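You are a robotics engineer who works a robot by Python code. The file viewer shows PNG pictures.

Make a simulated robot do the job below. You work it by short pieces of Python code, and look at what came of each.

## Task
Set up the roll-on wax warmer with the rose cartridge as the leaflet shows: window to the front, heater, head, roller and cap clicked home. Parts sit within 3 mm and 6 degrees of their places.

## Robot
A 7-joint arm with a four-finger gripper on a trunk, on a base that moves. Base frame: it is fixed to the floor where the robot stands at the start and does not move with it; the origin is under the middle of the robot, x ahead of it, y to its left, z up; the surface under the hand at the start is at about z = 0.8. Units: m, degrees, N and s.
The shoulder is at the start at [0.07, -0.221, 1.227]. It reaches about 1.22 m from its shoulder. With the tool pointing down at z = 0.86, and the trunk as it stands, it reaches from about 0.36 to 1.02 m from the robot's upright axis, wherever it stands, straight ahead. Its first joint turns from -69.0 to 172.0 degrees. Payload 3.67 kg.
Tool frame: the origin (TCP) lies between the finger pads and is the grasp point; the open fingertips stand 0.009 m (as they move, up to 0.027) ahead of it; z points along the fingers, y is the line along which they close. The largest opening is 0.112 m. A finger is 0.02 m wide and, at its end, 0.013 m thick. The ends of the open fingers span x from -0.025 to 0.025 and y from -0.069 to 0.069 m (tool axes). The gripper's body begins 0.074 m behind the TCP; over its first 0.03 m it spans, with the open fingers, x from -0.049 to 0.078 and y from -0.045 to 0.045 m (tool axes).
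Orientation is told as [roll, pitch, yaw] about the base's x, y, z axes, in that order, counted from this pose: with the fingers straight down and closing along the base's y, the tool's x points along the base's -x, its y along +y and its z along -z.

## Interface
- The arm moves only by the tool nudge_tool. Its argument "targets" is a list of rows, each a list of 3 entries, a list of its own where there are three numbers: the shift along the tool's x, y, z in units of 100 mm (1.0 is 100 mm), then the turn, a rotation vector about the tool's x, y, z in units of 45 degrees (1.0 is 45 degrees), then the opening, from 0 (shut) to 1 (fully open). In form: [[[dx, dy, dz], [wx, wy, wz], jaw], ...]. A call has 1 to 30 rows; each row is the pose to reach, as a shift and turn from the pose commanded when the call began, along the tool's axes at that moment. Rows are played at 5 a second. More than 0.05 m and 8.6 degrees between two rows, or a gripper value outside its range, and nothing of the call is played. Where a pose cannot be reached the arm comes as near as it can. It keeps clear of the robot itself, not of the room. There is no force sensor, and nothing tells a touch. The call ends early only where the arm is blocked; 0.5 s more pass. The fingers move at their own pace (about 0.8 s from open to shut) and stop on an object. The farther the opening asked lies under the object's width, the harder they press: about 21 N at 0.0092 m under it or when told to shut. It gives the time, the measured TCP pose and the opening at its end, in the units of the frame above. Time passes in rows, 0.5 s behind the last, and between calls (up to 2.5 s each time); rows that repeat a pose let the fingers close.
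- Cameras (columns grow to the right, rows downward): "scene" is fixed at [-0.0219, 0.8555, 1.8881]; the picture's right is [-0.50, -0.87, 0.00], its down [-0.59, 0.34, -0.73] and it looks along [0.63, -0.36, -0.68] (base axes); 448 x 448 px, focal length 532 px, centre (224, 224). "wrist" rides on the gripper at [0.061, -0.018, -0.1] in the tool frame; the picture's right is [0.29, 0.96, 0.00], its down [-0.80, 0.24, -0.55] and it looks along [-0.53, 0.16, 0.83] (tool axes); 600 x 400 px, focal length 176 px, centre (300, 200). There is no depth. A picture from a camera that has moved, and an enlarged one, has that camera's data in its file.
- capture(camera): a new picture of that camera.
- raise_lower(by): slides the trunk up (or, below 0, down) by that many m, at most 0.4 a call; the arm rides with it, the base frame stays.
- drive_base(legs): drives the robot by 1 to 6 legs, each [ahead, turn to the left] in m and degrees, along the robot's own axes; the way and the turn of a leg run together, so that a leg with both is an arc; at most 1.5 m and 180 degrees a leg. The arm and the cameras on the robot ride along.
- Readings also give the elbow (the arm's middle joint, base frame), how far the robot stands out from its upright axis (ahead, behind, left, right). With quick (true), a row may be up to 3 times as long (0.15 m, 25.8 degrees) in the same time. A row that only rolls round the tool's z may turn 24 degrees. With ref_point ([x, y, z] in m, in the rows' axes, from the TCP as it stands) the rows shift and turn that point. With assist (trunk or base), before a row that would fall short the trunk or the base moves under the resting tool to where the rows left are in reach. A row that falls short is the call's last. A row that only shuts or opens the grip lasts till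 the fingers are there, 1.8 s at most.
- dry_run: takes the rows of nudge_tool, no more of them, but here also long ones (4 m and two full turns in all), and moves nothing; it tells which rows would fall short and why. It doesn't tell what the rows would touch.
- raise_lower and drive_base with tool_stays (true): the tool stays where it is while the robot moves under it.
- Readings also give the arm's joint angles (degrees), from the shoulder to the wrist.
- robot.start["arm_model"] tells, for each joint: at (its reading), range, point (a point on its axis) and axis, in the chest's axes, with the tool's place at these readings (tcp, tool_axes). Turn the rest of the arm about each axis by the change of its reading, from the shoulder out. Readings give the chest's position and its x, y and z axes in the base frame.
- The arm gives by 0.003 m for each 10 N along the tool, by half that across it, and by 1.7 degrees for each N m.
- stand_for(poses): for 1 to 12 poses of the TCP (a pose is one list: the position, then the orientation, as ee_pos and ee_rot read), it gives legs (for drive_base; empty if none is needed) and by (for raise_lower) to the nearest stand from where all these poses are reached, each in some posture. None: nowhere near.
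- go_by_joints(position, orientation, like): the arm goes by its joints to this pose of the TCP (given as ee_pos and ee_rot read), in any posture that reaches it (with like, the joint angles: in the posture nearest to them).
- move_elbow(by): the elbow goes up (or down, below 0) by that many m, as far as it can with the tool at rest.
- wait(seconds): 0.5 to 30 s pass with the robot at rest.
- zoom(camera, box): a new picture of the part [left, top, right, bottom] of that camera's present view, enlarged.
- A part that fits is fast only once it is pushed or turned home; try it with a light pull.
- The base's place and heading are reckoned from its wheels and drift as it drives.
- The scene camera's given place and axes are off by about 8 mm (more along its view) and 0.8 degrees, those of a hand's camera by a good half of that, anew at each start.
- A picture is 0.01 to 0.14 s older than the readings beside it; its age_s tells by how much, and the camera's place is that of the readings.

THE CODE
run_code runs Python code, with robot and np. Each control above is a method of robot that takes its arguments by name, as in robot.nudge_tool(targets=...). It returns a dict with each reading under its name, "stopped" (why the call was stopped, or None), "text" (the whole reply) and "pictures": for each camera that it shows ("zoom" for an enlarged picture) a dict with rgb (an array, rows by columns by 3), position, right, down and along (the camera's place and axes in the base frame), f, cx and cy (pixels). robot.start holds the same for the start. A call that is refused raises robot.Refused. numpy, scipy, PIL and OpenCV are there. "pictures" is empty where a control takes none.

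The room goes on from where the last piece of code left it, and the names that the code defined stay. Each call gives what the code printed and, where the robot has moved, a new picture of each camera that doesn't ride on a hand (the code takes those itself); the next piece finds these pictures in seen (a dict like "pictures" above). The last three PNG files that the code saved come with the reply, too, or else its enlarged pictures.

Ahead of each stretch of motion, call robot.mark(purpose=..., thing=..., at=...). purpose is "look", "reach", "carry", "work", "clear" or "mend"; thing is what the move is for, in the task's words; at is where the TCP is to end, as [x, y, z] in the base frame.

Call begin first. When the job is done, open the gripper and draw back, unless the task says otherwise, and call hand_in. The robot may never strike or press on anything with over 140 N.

Request:
begin()

```text
The code runs in /workdir/runs/start0.
t: 0.0
ee_pos: [0.6291, 0.0951, 1.0714]
ee_rot: [0.0, 0.0, 0.0]
width: 0.112
joint angles: [144.7, -5.1, 34.0, 108.4, -23.4, -41.4, 49.1]
elbow: [0.3952, -0.1567, 1.6293]
trunk travel left (down, up): [-0.675, 0.165]
robot x, y, heading: [-0.001, 0.0019, -0.0]
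stands out: [0.698, 0.28, 0.3, 0.3]
chest position: [-0.0011, -0.0004, 1.2262]
chest axes: [[1.0, 0.0, -0.0002], [0.0, 1.0, 0.0001], [0.0002, -0.0001, 1.0]]
at 0 s; pictures: scene
```

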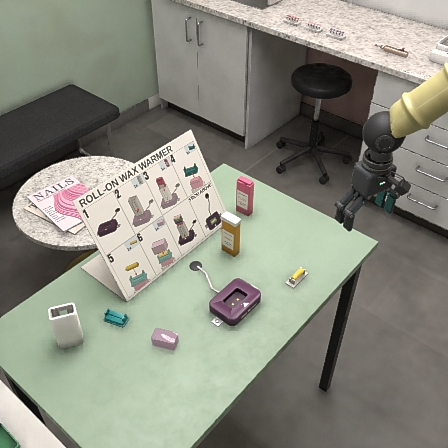

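```python
from PIL import Image
import json
print(robot.start.keys())
print(robot.start['text'])
print(robot.start['arm_model'])
def save(p,name,scale=1):
    im=Image.fromarray(p['rgb'])
    if scale!=1: im=im.resize((int(im.width*scale),int(im.height*scale)),Image.LANCZOS)
    im.save(name)
r=robot.zoom(camera='scene',box=[70,120,240,310])
print(r['text'])
p=r['pictures']['zoom'];print({k:(v if k!='rgb' else v.shape) for k,v in p.items()})
save(p,'a.png',2)
r=robot.capture(camera='wrist')
p=r['pictures']['wrist'];print({k:(v if k!='rgb' else v.shape) for k,v in p.items()})
save(p,'b.png',2)
```

```text
dict_keys(['stopped', 'text', 't', 'ee_pos', 'ee_rot', 'width', 'joint angles', 'elbow', 'trunk travel left (down, up)', 'robot x, y, heading', 'stands out', 'chest position', 'chest axes', 'pictures', 'arm_model'])
t: 0.0
ee_pos: [0.6291, 0.0951, 1.0714]
ee_rot: [0.0, 0.0, 0.0]
width: 0.112
joint angles: [144.7, -5.1, 34.0, 108.4, -23.4, -41.4, 49.1]
elbow: [0.3952, -0.1567, 1.6293]
trunk travel left (down, up): [-0.675, 0.165]
robot x, y, heading: [-0.001, 0.0019, -0.0]
stands out: [0.698, 0.28, 0.3, 0.3]
chest position: [-0.0011, -0.0004, 1.2262]
chest axes: [[1.0, 0.0, -0.0002], [0.0, 1.0, 0.0001], [0.0002, -0.0001, 1.0]]
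{'at': [144.7, -5.11, 33.97, 108.39, -23.4, -41.41, 49.07], 'range': [[-66.0, 170.0], [-23.0, 147.0], [-147.0, 147.0], [2.0, 144.0], [-164.0, 164.0], [-115.0, 115.0], [-172.0, 172.0]], 'point': [[0.0698, -0.136, 0.0001], [0.0698, -0.2213, 0.0001], [0.1596, -0.2074, 0.1269], [0.3927, -0.1546, 0.4039], [0.4867, -0.0683, 0.3109], [0.6282, 0.0949, 0.0662], [0.6283, 0.0949, 0.0112]], 'axis': [[0.0, -1.0, 0.0001], [0.8162, -0.0001, -0.5777], [0.5754, 0.0892, 0.813], [-0.4988, 0.826, 0.2624], [0.4335, 0.4999, -0.7498], [0.7558, -0.6548, 0.0004], [0.0005, 0.0, -1.0]], 'slides': [False, False, False, False, False, False, False], 'tcp': [0.6284, 0.0949, -0.1553], 'tool_axes': [[-1.0, -0.0005, -0.0005], [-0.0005, 1.0, 0.0], [0.0005, 0.0, -1.0]]}
2.36 times; it has an f, cx and cy of its own
{'position': array([-0.0219,  0.8555,  1.8881]), 'right': array([-0.4995, -0.8663,  0.    ]), 'down': array([-0.5917,  0.3412, -0.7304]), 'along': array([ 0.6327, -0.3648, -0.6831]), 'f': 1255.2, 'cx': 386.7, 'cy': 245.2, 'age_s': 0.042, 'rgb': (448, 448, 3)}
{'position': array([0.5656, 0.0776, 1.1705]), 'right': array([-0.2886,  0.9575,  0.    ]), 'down': array([0.7966, 0.24  , 0.5548]), 'along': array([ 0.5312,  0.1601, -0.832 ]), 'f': 175.6, 'cx': 300.0, 'cy': 200.0, 'age_s': 0.038, 'rgb': (400, 600, 3)}
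at 0 s; pictures: a.png, b.png
```

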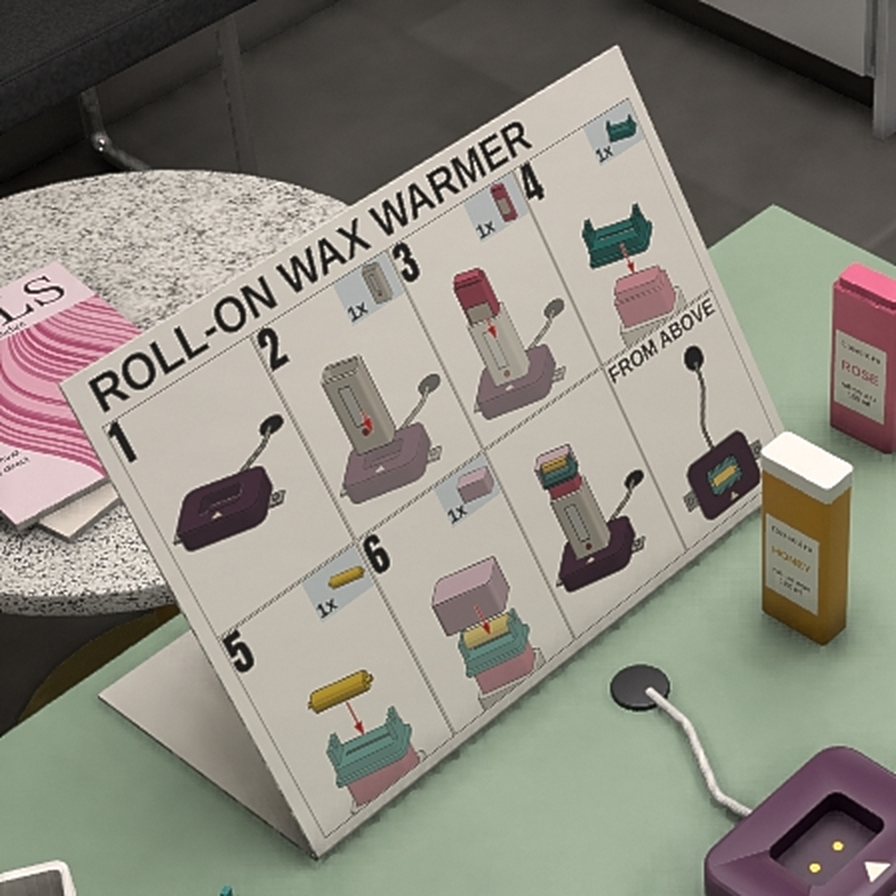

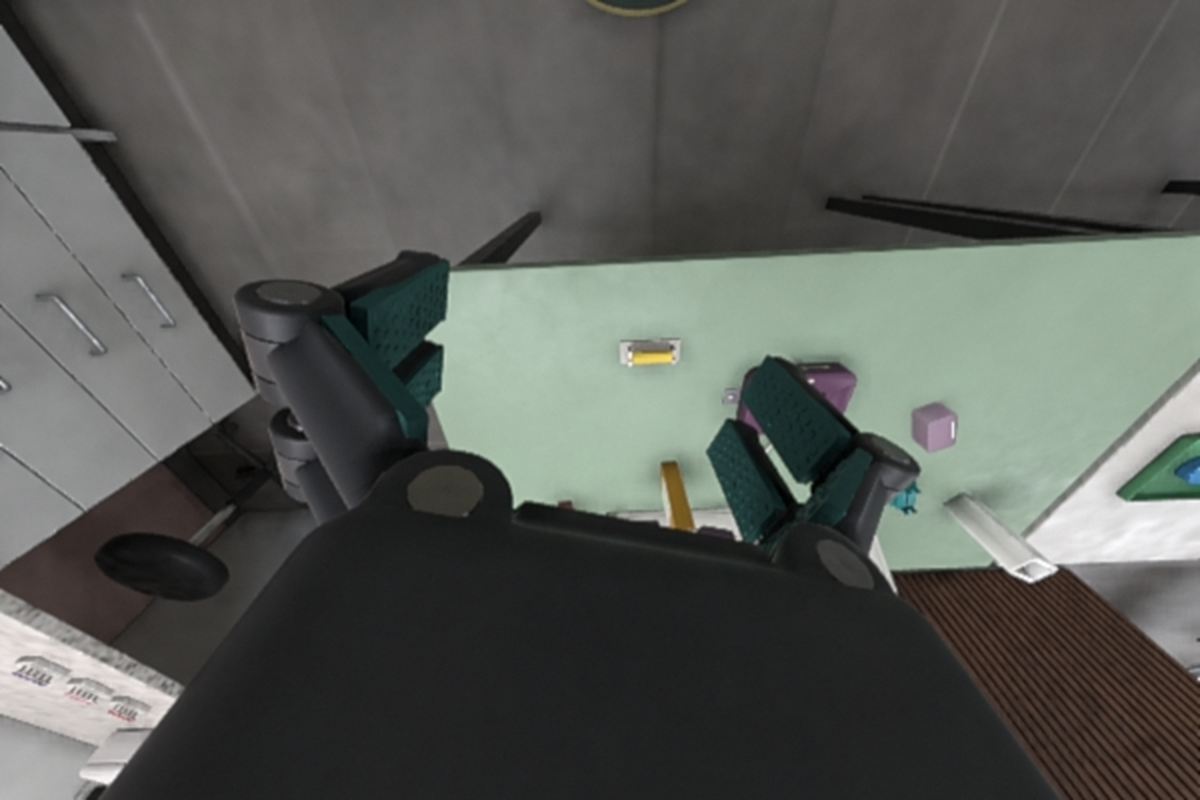

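```python
def zs(box,name,cam='scene',scale=2):
    r=robot.zoom(camera=cam,box=box); p=r['pictures']['zoom']; save(p,name,scale); return p
zs([85,165,160,240],'a.png'); zs([145,135,220,210],'b.png'); zs([100,225,175,300],'c.png')
```

```text
at 0 s; pictures: a.png, b.png, c.png
```

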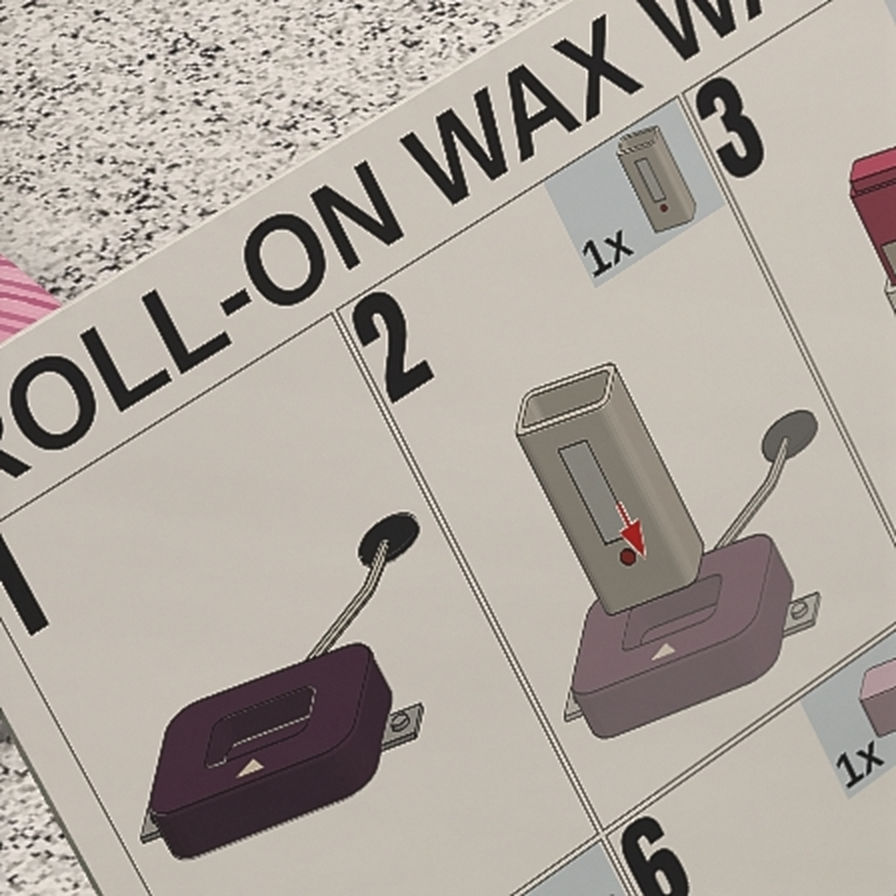

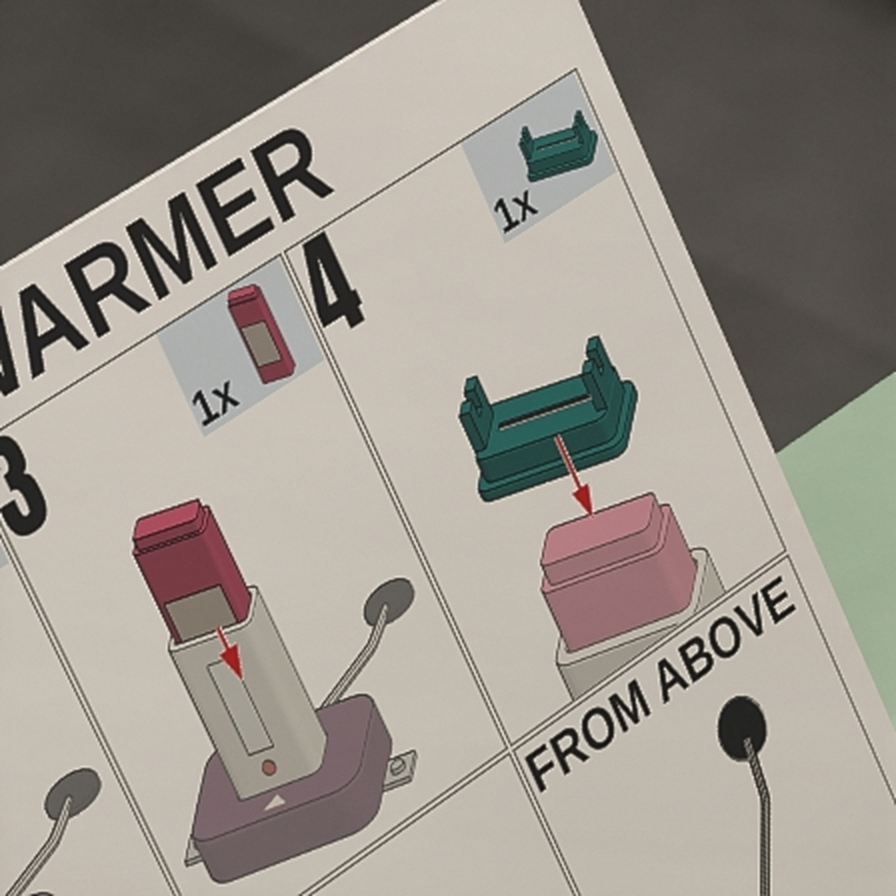

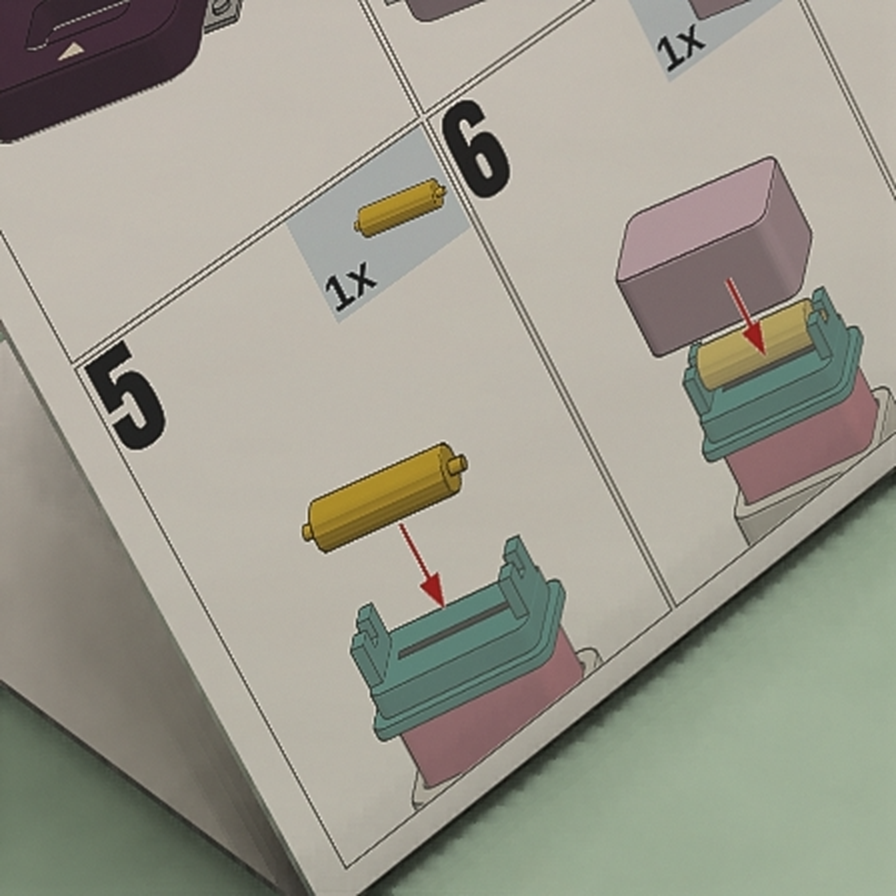

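```python
zs([160,185,235,260],'a.png'); zs([195,262,270,337],'b.png'); zs([30,285,105,360],'c.png')
```

```text
at 0 s; pictures: a.png, b.png, c.png
```

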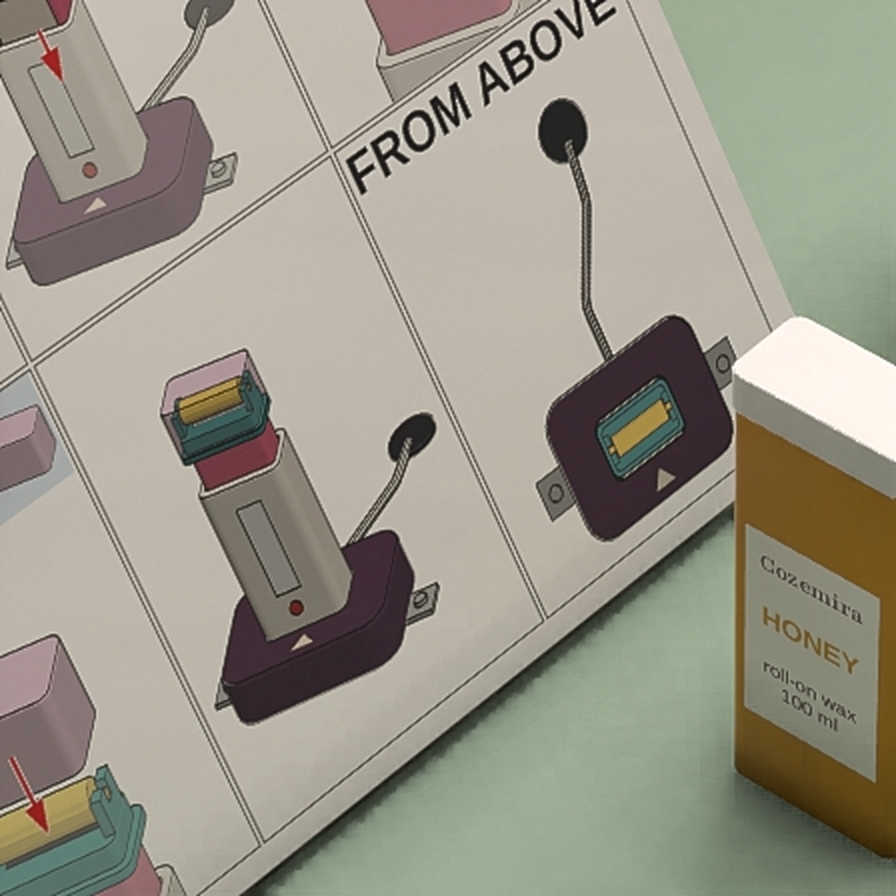

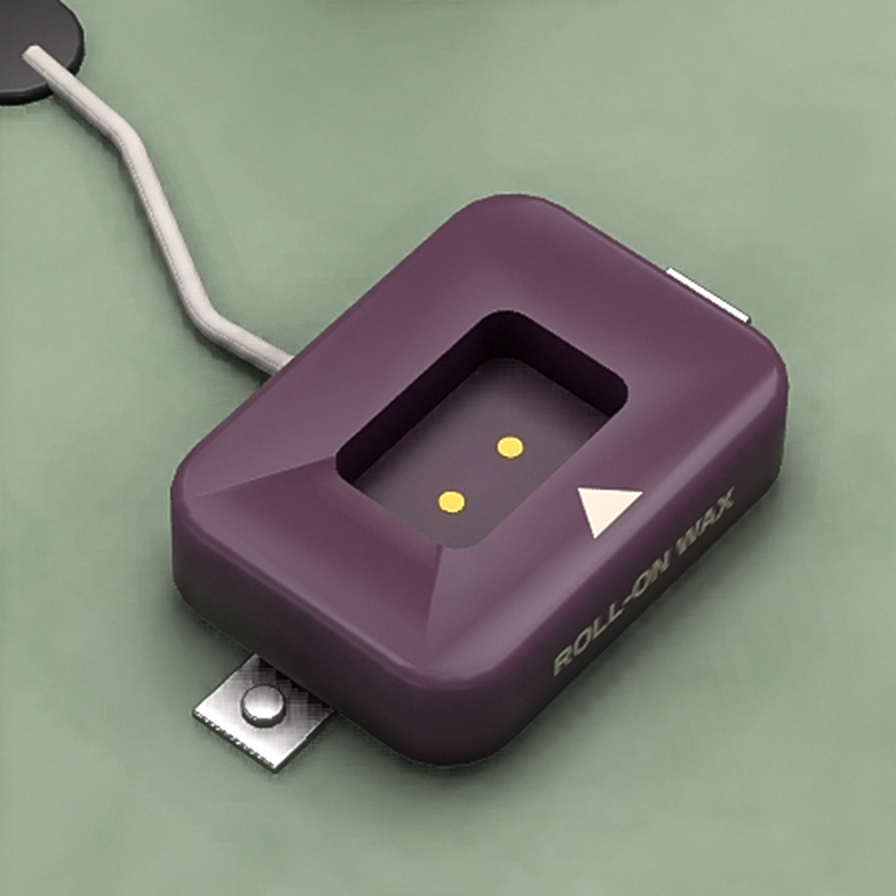

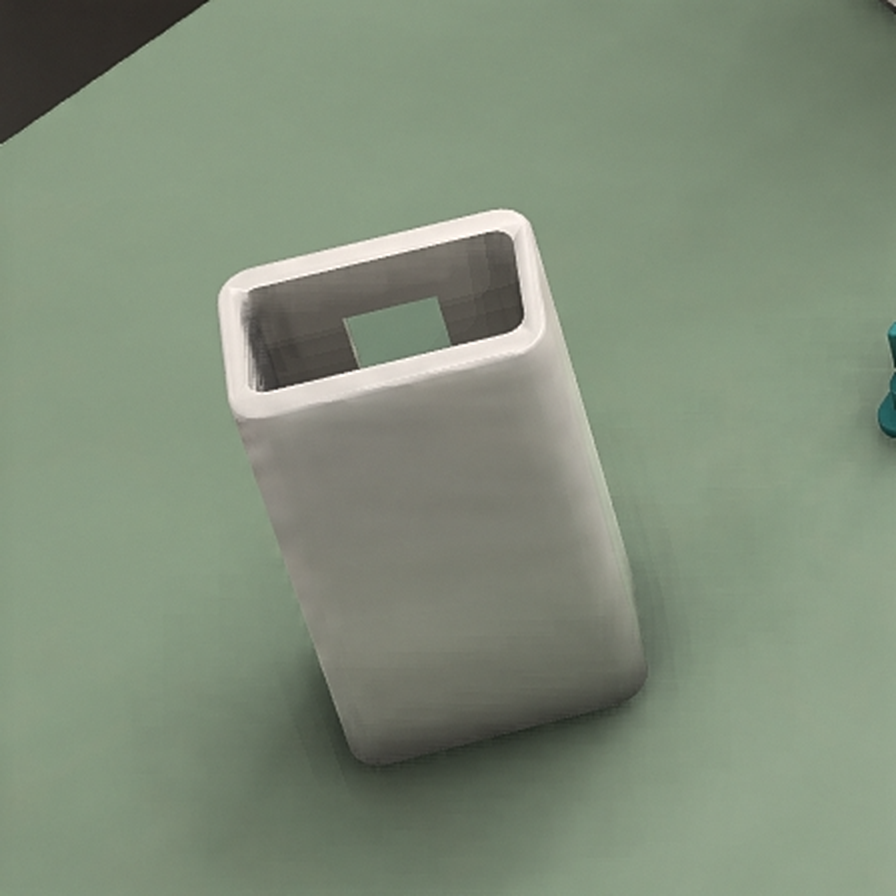

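```python
zs([100,285,185,370],'a.png'); zs([260,240,335,315],'b.png'); zs([200,170,290,260],'c.png')
```

```text
at 0 s; pictures: a.png, b.png, c.png
```

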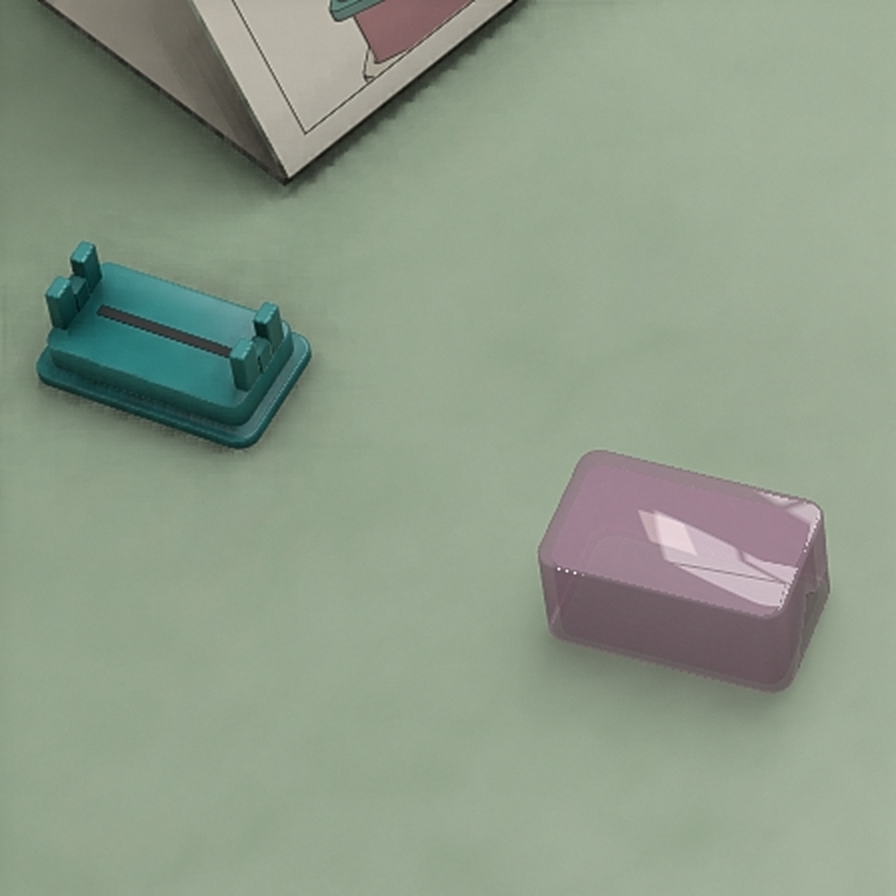

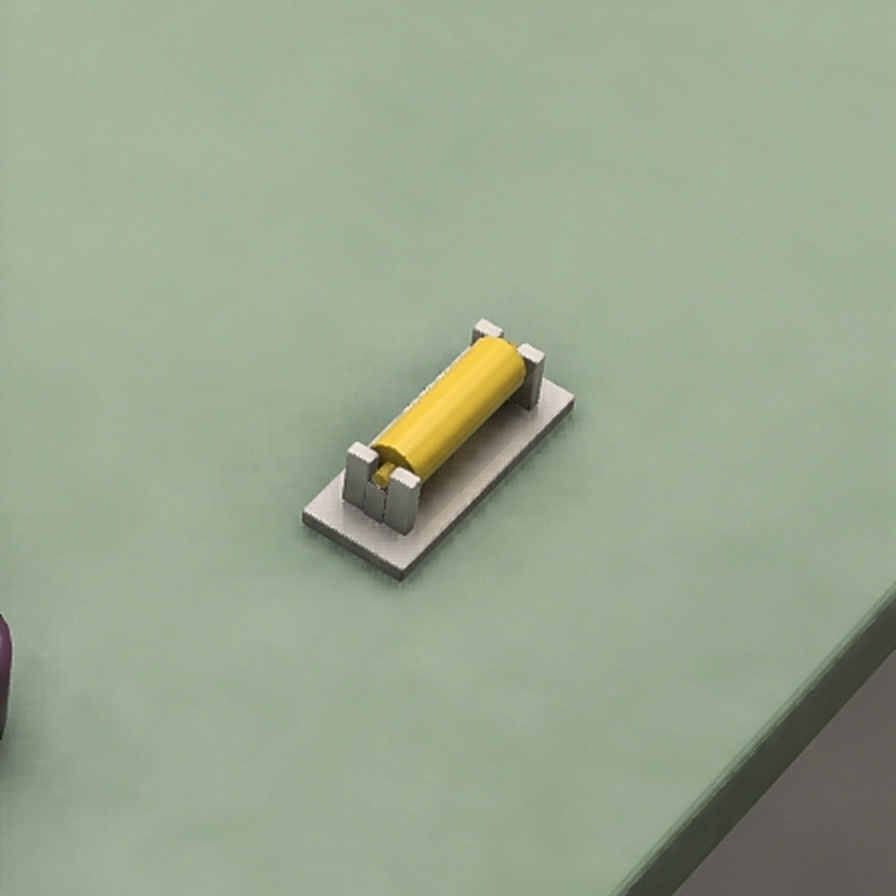

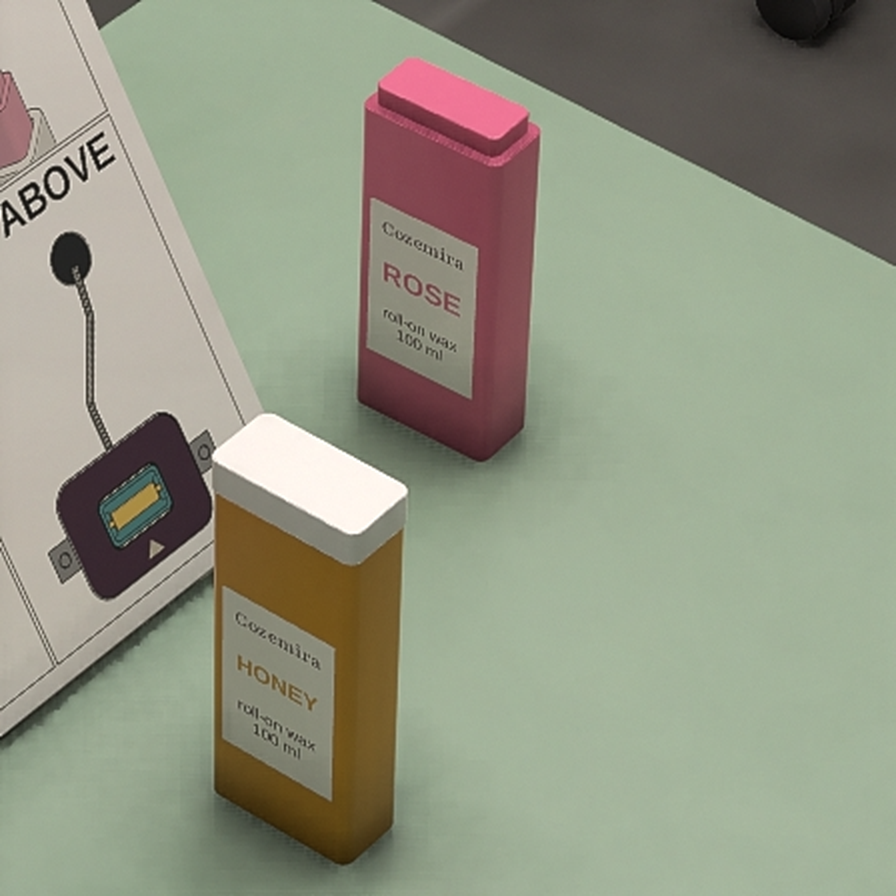

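```python
from scipy.spatial.transform import Rotation as Rot
import cv2
np.set_printoptions(precision=4,suppress=True)
def ray(p,u,v):
    d=p['along']+p['right']*(u-p['cx'])/p['f']+p['down']*(v-p['cy'])/p['f']
    return np.array(p['position']),d/np.linalg.norm(d)
def onz(p,u,v,z):
    o,d=ray(p,u,v); return o+d*(z-o[2])/d[2]
def proj(p,X):
    d=np.array(X)-p['position']; z=d@p['along']
    return np.stack([p['cx']+p['f']*(d@p['right'])/z,p['cy']+p['f']*(d@p['down'])/z],-1)
def tri(rays):
    A=np.zeros((3,3));b=np.zeros(3)
    for o,d in rays:
        M=np.eye(3)-np.outer(d,d);A+=M;b+=M@o
    X=np.linalg.solve(A,b)
    return X,[np.linalg.norm((np.eye(3)-np.outer(d,d))@(X-o)) for o,d in rays]
P={}
P['s_base']=zs([195,262,270,337],'x.png');P['s_heater']=zs([30,285,105,360],'x.png');P['s_roller']=zs([260,240,335,315],'x.png')
P['s_head']=zs([80,280,155,355],'x.png');P['s_cap']=zs([128,300,203,375],'x.png');P['s_rose']=zs([208,160,283,235],'x.png');P['s_honey']=zs([195,195,270,270],'x.png')
P['w0_roller']=zs([290,143,390,210],'a.png','wrist')
P['w0_base']=zs([350,165,450,232],'b.png','wrist')
P['w0_left']=zs([430,190,580,300],'c.png','wrist')
for k in P: print(k,P[k]['rgb'].shape,P[k]['f'],P[k]['cx'],P[k]['cy'])
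```

```text
s_base (448, 448, 3) 3179.9 173.2 -227.0
s_heater (448, 448, 3) 3179.9 1158.8 -364.4
s_roller (448, 448, 3) 3179.9 -215.0 -95.6
s_head (448, 448, 3) 3179.9 860.2 -334.5
s_cap (448, 448, 3) 3179.9 573.4 -454.0
s_rose (448, 448, 3) 3179.9 95.6 382.3
s_honey (448, 448, 3) 3179.9 173.2 173.2
w0_roller (400, 600, 3) 1048.4 61.2 340.3
w0_base (400, 600, 3) 1048.4 -297.0 209.0
w0_left (400, 600, 3) 638.6 -445.5 36.4
at 0 s; pictures: a.png, b.png, c.png
```

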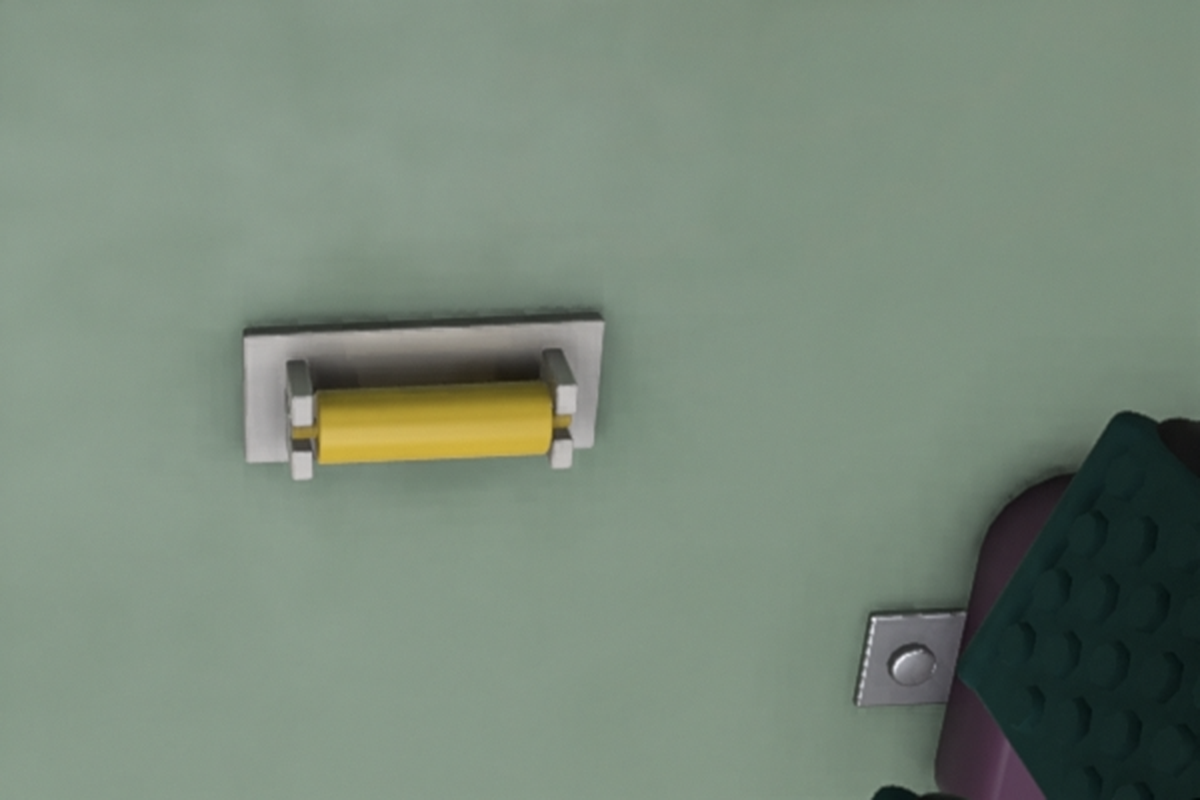

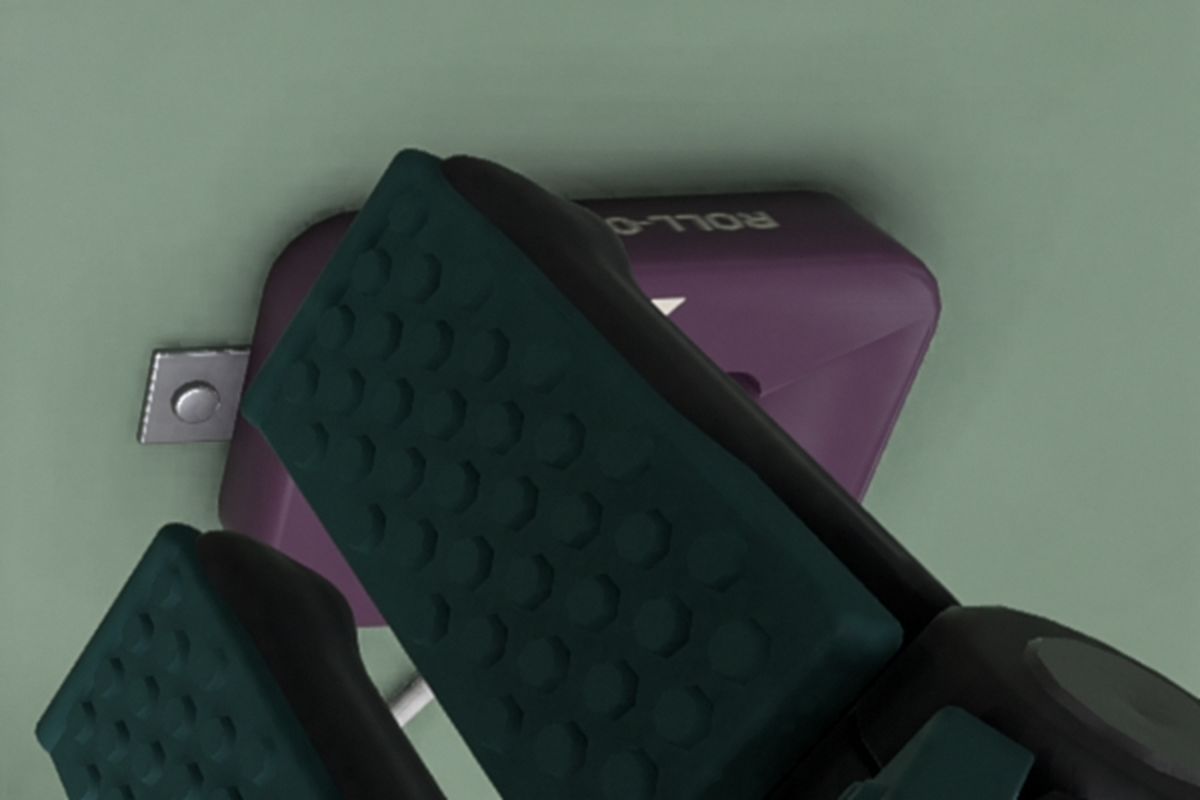

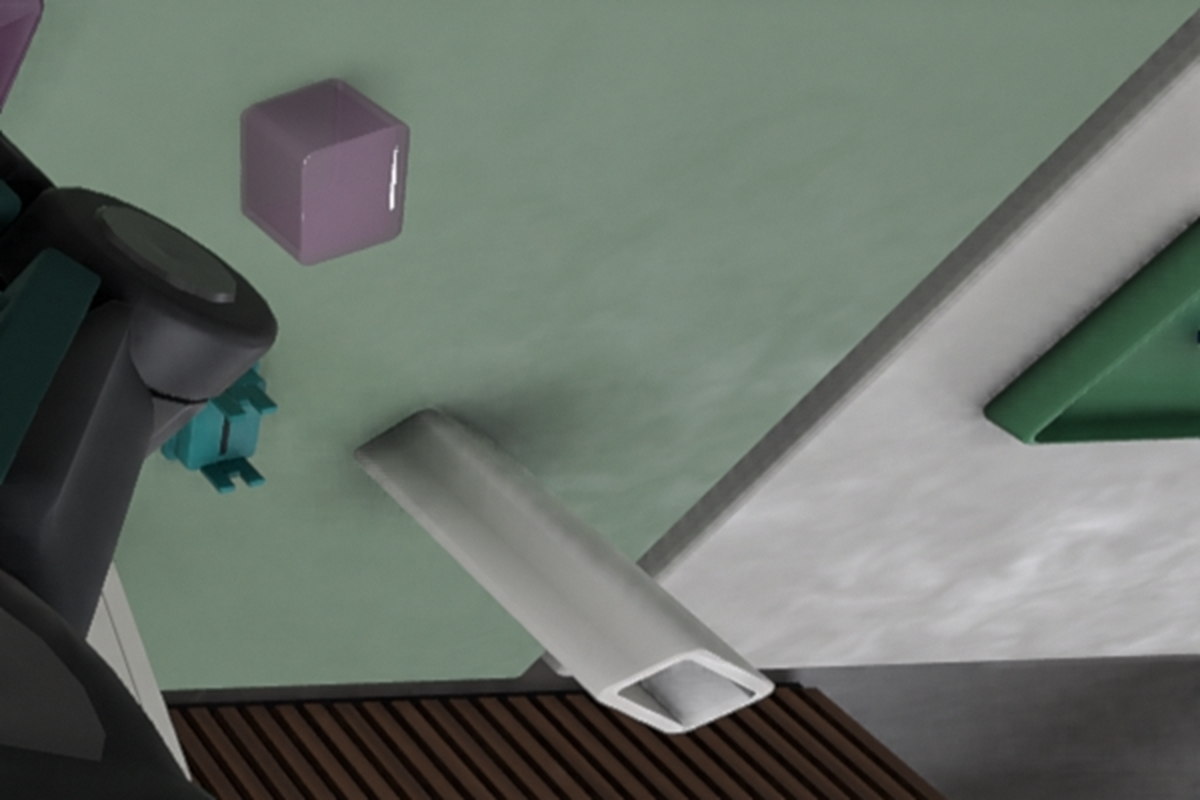

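```python
def T2(*obs):
    return tri([ray(P[k],u/2,v/2) for k,u,v in obs])
for nm,o in dict(
 post_mm=[('s_roller',531,352),('w0_roller',302,410)],
 post_pm=[('s_roller',487,326),('w0_roller',302,465)],
 post_mp=[('s_roller',404,476),('w0_roller',565,400)],
 post_pp=[('s_roller',360,450),('w0_roller',561,454)],
 pl_mm=[('s_roller',574,398),('w0_roller',245,335)],
 pl_mp=[('s_roller',402,571),('w0_roller',604,321)],
 pl_pp=[('s_roller',303,513),('w0_roller',594,446)],
 tab=[('s_base',750,320),('w0_roller',872,613)],
 tab2=[('s_base',669,268),('w0_roller',856,705)],
 tri=[('s_base',595,537),('w0_base',685,297)],
).items():
    X,e=T2(*o);print(nm,X,np.round(e,4))
save(P['s_head'],'a.png',2);save(P['s_cap'],'b.png',2);save(P['s_rose'],'c.png',2)
```

```text
post_mm [0.7323 0.1658 0.7864] [0.0046 0.0046]
post_pm [0.7438 0.1699 0.7868] [0.0046 0.0046]
post_mp [0.7142 0.2149 0.7886] [0.0044 0.0044]
post_pp [0.7256 0.219  0.7888] [0.0044 0.0044]
pl_mm [0.7287 0.1534 0.7663] [0.0043 0.0043]
pl_mp [0.7027 0.2218 0.7709] [0.0043 0.0043]
pl_pp [0.7288 0.2313 0.7712] [0.0049 0.0049]
tab [0.7494 0.3078 0.7711] [0.0049 0.0049]
tab2 [0.7718 0.3156 0.7718] [0.0054 0.0054]
tri [0.6924 0.3852 0.8034] [0.0044 0.0044]
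at 0 s; pictures: a.png, b.png, c.png
```

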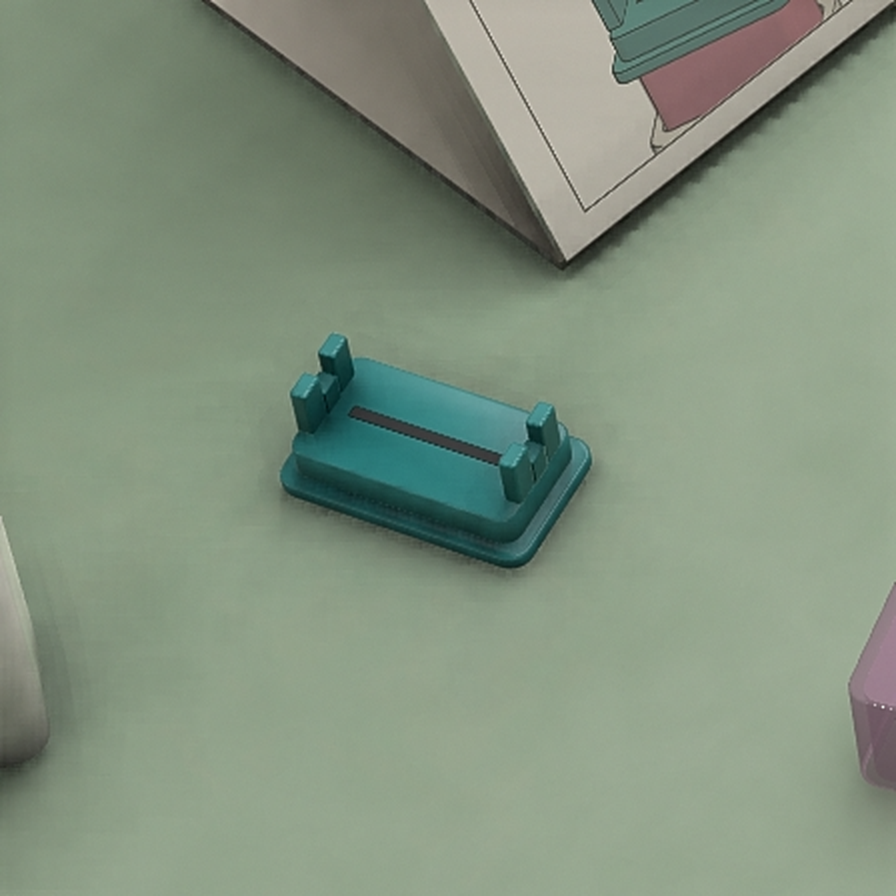

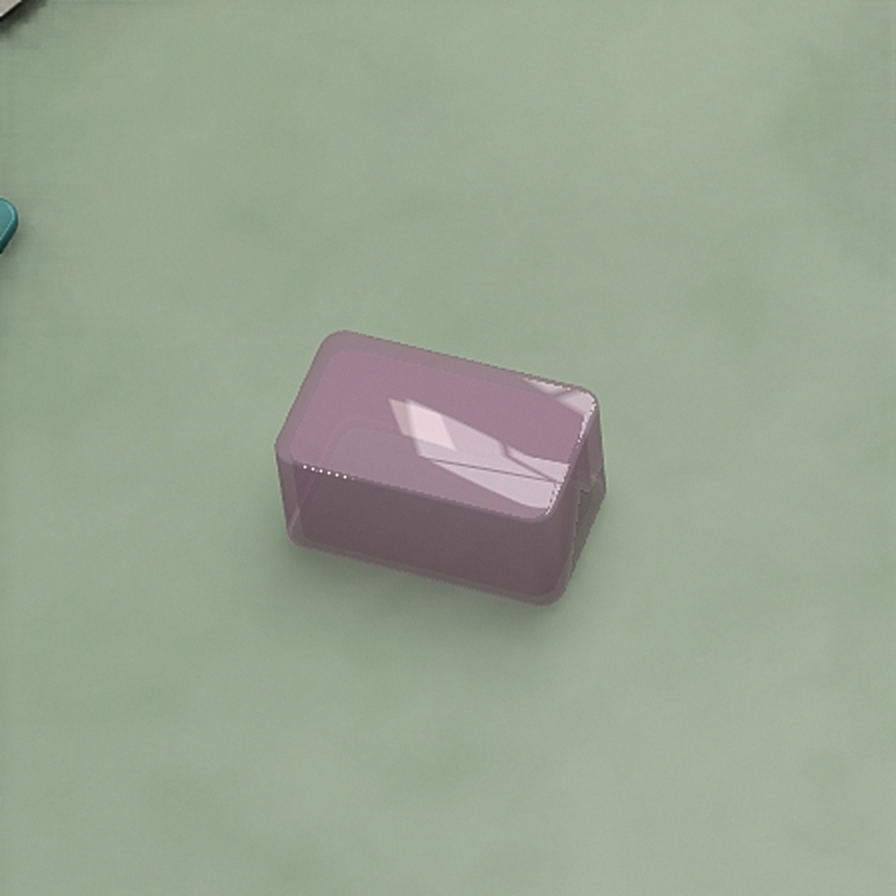

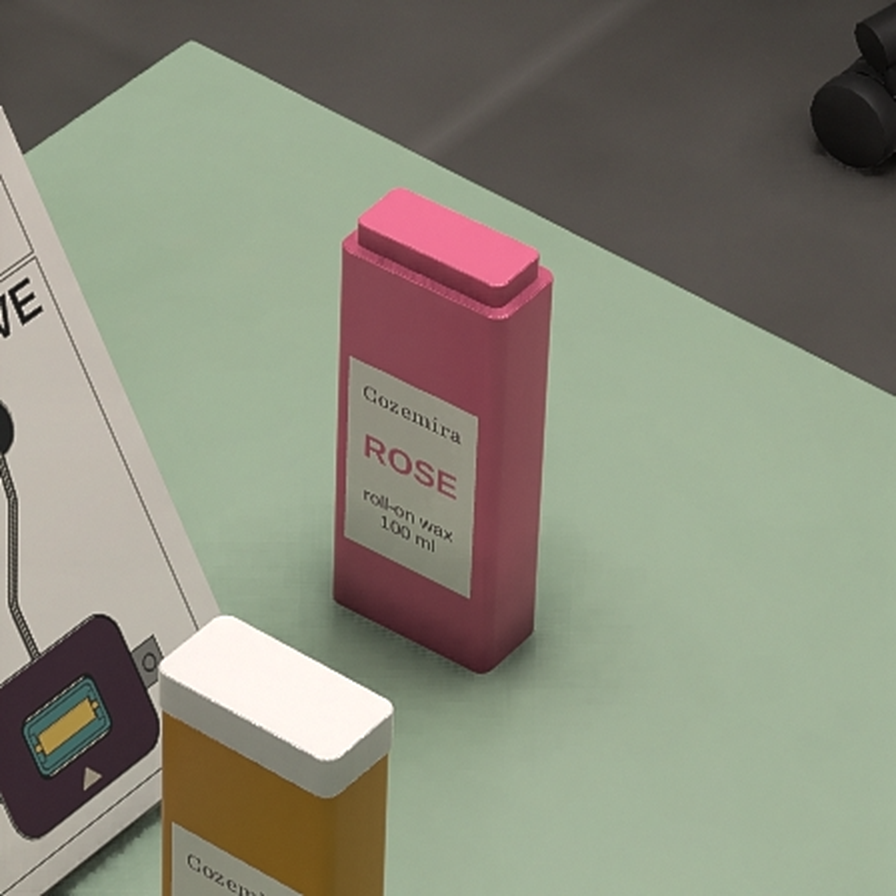

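```python
zt=0.766
def Z(k,u,v,z): return onz(P[k],u/2,v/2,z)
def height(k,bot,top,z0):
    B=Z(k,*bot,z0); o,d=ray(P[k],top[0]/2,top[1]/2)
    X,e=tri([(B,np.array([0,0,1.])),(o,d)]); return B,X,e
def ang(a,b): d=b-a; return np.degrees(np.arctan2(d[1],d[0])),np.linalg.norm(d)
print('heater',height('s_heater',(372,767),(252,420),zt),height('s_heater',(640,693),(541,345),zt))
print('rose',height('s_rose',(484,674),(497,319),zt),height('s_rose',(334,600),(343,245),zt))
print('cap',height('s_cap',(555,604),(545,521),zt),height('s_cap',(289,540),(277,452),zt))
print('base',height('s_base',(445,766),(430,675),zt))
for nm,o in dict(
 h1=[('s_heater',240,412),('w0_left',772,690)],
 h2=[('s_heater',538,343),('w0_left',700,651)],
 h3=[('s_heater',522,213),('w0_left',600,697)],
 h4=[('s_heater',224,282),('w0_left',680,732)],
 c1=[('s_cap',550,517),('w0_left',407,127)],
 c2=[('s_cap',594,393),('w0_left',305,157)],
 c3=[('s_cap',335,333),('w0_left',305,264)],
 c4=[('s_cap',278,455),('w0_left',402,233)],
 p1=[('s_head',333,342),('w0_left',226,488)],
 p2=[('s_head',305,382),('w0_left',256,481)],
 p3=[('s_head',514,453),('w0_left',268,407)],
 p4=[('s_head',541,411),('w0_left',236,415)],
).items():
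    X,e=T2(*o);print(nm,X,np.round(e,4))
print('pins',Z('s_base',451,502,zt+.015),Z('s_base',510,447,zt+.015))
print('base edge',ang(Z('s_base',500,541,zt+.03),Z('s_base',618,409,zt+.03)), ang(Z('s_base',345,450,zt+.03),Z('s_base',490,318,zt+.03)))
print('rose',ang(Z('s_rose',362,224,zt+.14),Z('s_rose',490,285,zt+.14)),Z('s_rose',449,237,zt+.14))
print('honey',Z('s_rose',277,688,zt+.14))
sp=robot.start['pictures']['scene']
print('leaflet',onz(sp,127.5,302,zt),onz(sp,226,218,zt))
print('table',[onz(sp,*q,zt) for q in [(226,163),(378,243),(190,447),(0,318)]])
```

```text
heater (array([0.8265, 0.8299, 0.766 ]), array([0.8265, 0.8292, 0.8832]), [np.float64(0.0006224855433053871), np.float64(0.0006224855433051884)]) (array([0.8162, 0.7759, 0.766 ]), array([0.8161, 0.7751, 0.883 ]), [np.float64(0.0008520421563727896), np.float64(0.0008520421563727199)])
rose (array([1.0092, 0.1724, 0.766 ]), array([1.0093, 0.1726, 0.8856]), [np.float64(0.00025794774776465257), np.float64(0.0002579477477646767)]) (array([1.0539, 0.1914, 0.766 ]), array([1.0538, 0.1912, 0.886 ]), [np.float64(0.000218958947149926), np.float64(0.00021895894715027588)])
cap (array([0.6834, 0.5895, 0.766 ]), array([0.6834, 0.5896, 0.7957]), [np.float64(7.082695194405294e-05), np.float64(7.082695194394509e-05)]) (array([0.725 , 0.6306, 0.766 ]), array([0.7249, 0.6304, 0.7971]), [np.float64(0.00020966488205725352), np.float64(0.00020966488205699608)])
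base (array([0.6752, 0.4292, 0.766 ]), array([0.6762, 0.4307, 0.7979]), [np.float64(0.0017503716411019564), np.float64(0.001750371641101919)])
h1 [0.8295 0.83   0.8893] [0.004 0.004]
h2 [0.8162 0.7749 0.8906] [0.0044 0.0044]
h3 [0.8501 0.7671 0.8901] [0.005 0.005]
h4 [0.8621 0.8235 0.8894] [0.0041 0.0041]
c1 [0.6836 0.5907 0.8047] [0.0048 0.0048]
c2 [0.7061 0.5693 0.8034] [0.004 0.004]
c3 [0.7469 0.6089 0.8035] [0.0045 0.0045]
c4 [0.7244 0.6317 0.8037] [0.004 0.004]
p1 [0.8678 0.6891 0.7972] [0.0045 0.0045]
p2 [0.8603 0.6982 0.7973] [0.0043 0.0043]
p3 [0.8202 0.6668 0.7973] [0.0041 0.0041]
p4 [0.828  0.6575 0.7972] [0.0043 0.0043]
pins [0.7259 0.3979 0.781 ] [0.7325 0.3787 0.781 ]
base edge (np.float64(-66.1131495476401), np.float64(0.045004920433278264)) (np.float64(-70.80262162190581), np.float64(0.049331233179576))
rose (np.float64(-157.8912330372672), np.float64(0.03929795569291993)) [1.0218 0.1799 0.906 ]
honey [0.9002 0.3012 0.906 ]
leaflet [0.8821 0.6315 0.766 ] [1.0381 0.2371 0.766 ]
table [array([1.286 , 0.0933, 0.766 ]), array([ 0.7171, -0.099 ,  0.766 ]), array([0.4509, 0.6666, 0.766 ]), array([0.9984, 0.9384, 0.766 ])]
at 0 s; pictures: none, as the robot has not moved
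```

```python
w0=robot.capture(camera='wrist')['pictures']['wrist'];P['w0']=w0
for q in [(540,217),(828,204),(864,198),(1165,187),(636,14),(1199,0),(1199,100),(900,0),(0,0),(300,0)]: print(q,Z('w0',*q,0))
print([onz(sp,*q,0) for q in [(325,390),(447,447),(200,447),(447,250)]])
print([onz(sp,*q,0.8) for q in [(0,375),(60,447)]], Z('w0',1199,357,.8), Z('w0',1030,535,.8))
poses=[[[0.839,0.80,0.89],[0,0,76]],[[0.839,0.80,0.98],[0,0,76]],[[0.725,0.385,0.90],[0,0,-71]],[[0.725,0.385,1.08],[0,0,109]],[[1.03,0.18,0.89],[0,0,22]],[[1.03,0.18,1.06],[0,0,22]],[[0.844,0.678,0.79],[0,0,38]],[[0.715,0.6,0.80],[0,0,44]],[[0.729,0.192,0.8],[0,0,110]]]
print(robot.stand_for(poses=poses)['text'])
```

```text
(540, 217) [ 0.7383 -0.0566  0.    ]
(828, 204) [0.4623 0.7418 0.    ]
(864, 198) [0.4193 0.8319 0.    ]
(1165, 187) [0.1487 1.6352 0.    ]
(636, 14) [0.262  0.0731 0.    ]
(1199, 0) [-0.1287  1.2928  0.    ]
(1199, 100) [-0.0094  1.5011  0.    ]
(900, 0) [0.0678 0.641  0.    ]
(0, 0) [ 0.6591 -1.3209  0.    ]
(300, 0) [ 0.462  -0.6669  0.    ]
[array([ 0.7106, -0.0208,  0.    ]), array([ 0.3132, -0.2608, -0.    ]), array([0.7557, 0.5065, 0.    ]), array([ 1.0145, -1.0123,  0.    ])]
[array([0.8031, 0.9735, 0.8   ]), array([0.5707, 0.9051, 0.8   ])] [0.5415 0.8038 0.8   ] [0.8555 0.9307 0.8   ]
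Traceback (most recent call last):
  File "code8", line 7, in <module>
    print(robot.stand_for(poses=poses)['text'])
          ~~~~~~~~~~~~~~~^^^^^^^^^^^^^
Refused: a pose must be a list of 6 entries
at 0 s; pictures: none, as the robot has not moved
```

```python
fl=[a+b for a,b in poses]
r=robot.stand_for(poses=fl);print(r)
# own arm model
am=robot.start['arm_model']
q0=np.array(am['at']);pts=np.array(am['point']);axs=np.array(am['axis']);axs/=np.linalg.norm(axs,axis=1)[:,None];rng=np.array(am['range'])
def fk(q):
    R=np.eye(3);t=np.zeros(3);J=[]
    for i in range(7):
        Ri=Rot.from_rotvec(axs[i]*np.radians(q[i]-q0[i])).as_matrix()
        J.append(R@pts[i]+t)
        t=R@(pts[i]-Ri@pts[i])+t;R=R@Ri
    return R@np.array(am['tcp'])+t,R@np.array(am['tool_axes']).T,np.array(J)
print(fk(q0))
print(np.linalg.norm(pts[3]-pts[1]),np.linalg.norm(pts[5]-pts[3]),np.linalg.norm(pts[5]-am['tcp']))
zs([0,224,224,448],'a.png'); zs([224,224,448,448],'b.png'); zs([300,110,448,258],'c.png')
```

```text
{'stopped': None, 'text': 'legs: [[0.0, 63.4], [0.5031, 0.0], [0.0, -63.4]]\nby: 0.0', 'legs': [[0.0, 63.4], [0.5031, 0.0], [0.0, -63.4]], 'by': 0.0, 'pictures': {}}
(array([ 0.6284,  0.0949, -0.1553]), array([[-1.    , -0.0005,  0.0005],
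       [-0.0005,  1.    ,  0.    ],
       [-0.0005,  0.    , -1.    ]]), array([[ 0.0698, -0.136 ,  0.0001],
       [ 0.0698, -0.2213,  0.0001],
       [ 0.1596, -0.2074,  0.1269],
       [ 0.3927, -0.1546,  0.4039],
       [ 0.4867, -0.0683,  0.3109],
       [ 0.6282,  0.0949,  0.0662],
       [ 0.6283,  0.0949,  0.0112]]))
0.5213134757513946 0.48140605521742247 0.2215000902934353
at 0 s; pictures: scene, a.png, b.png, c.png
```

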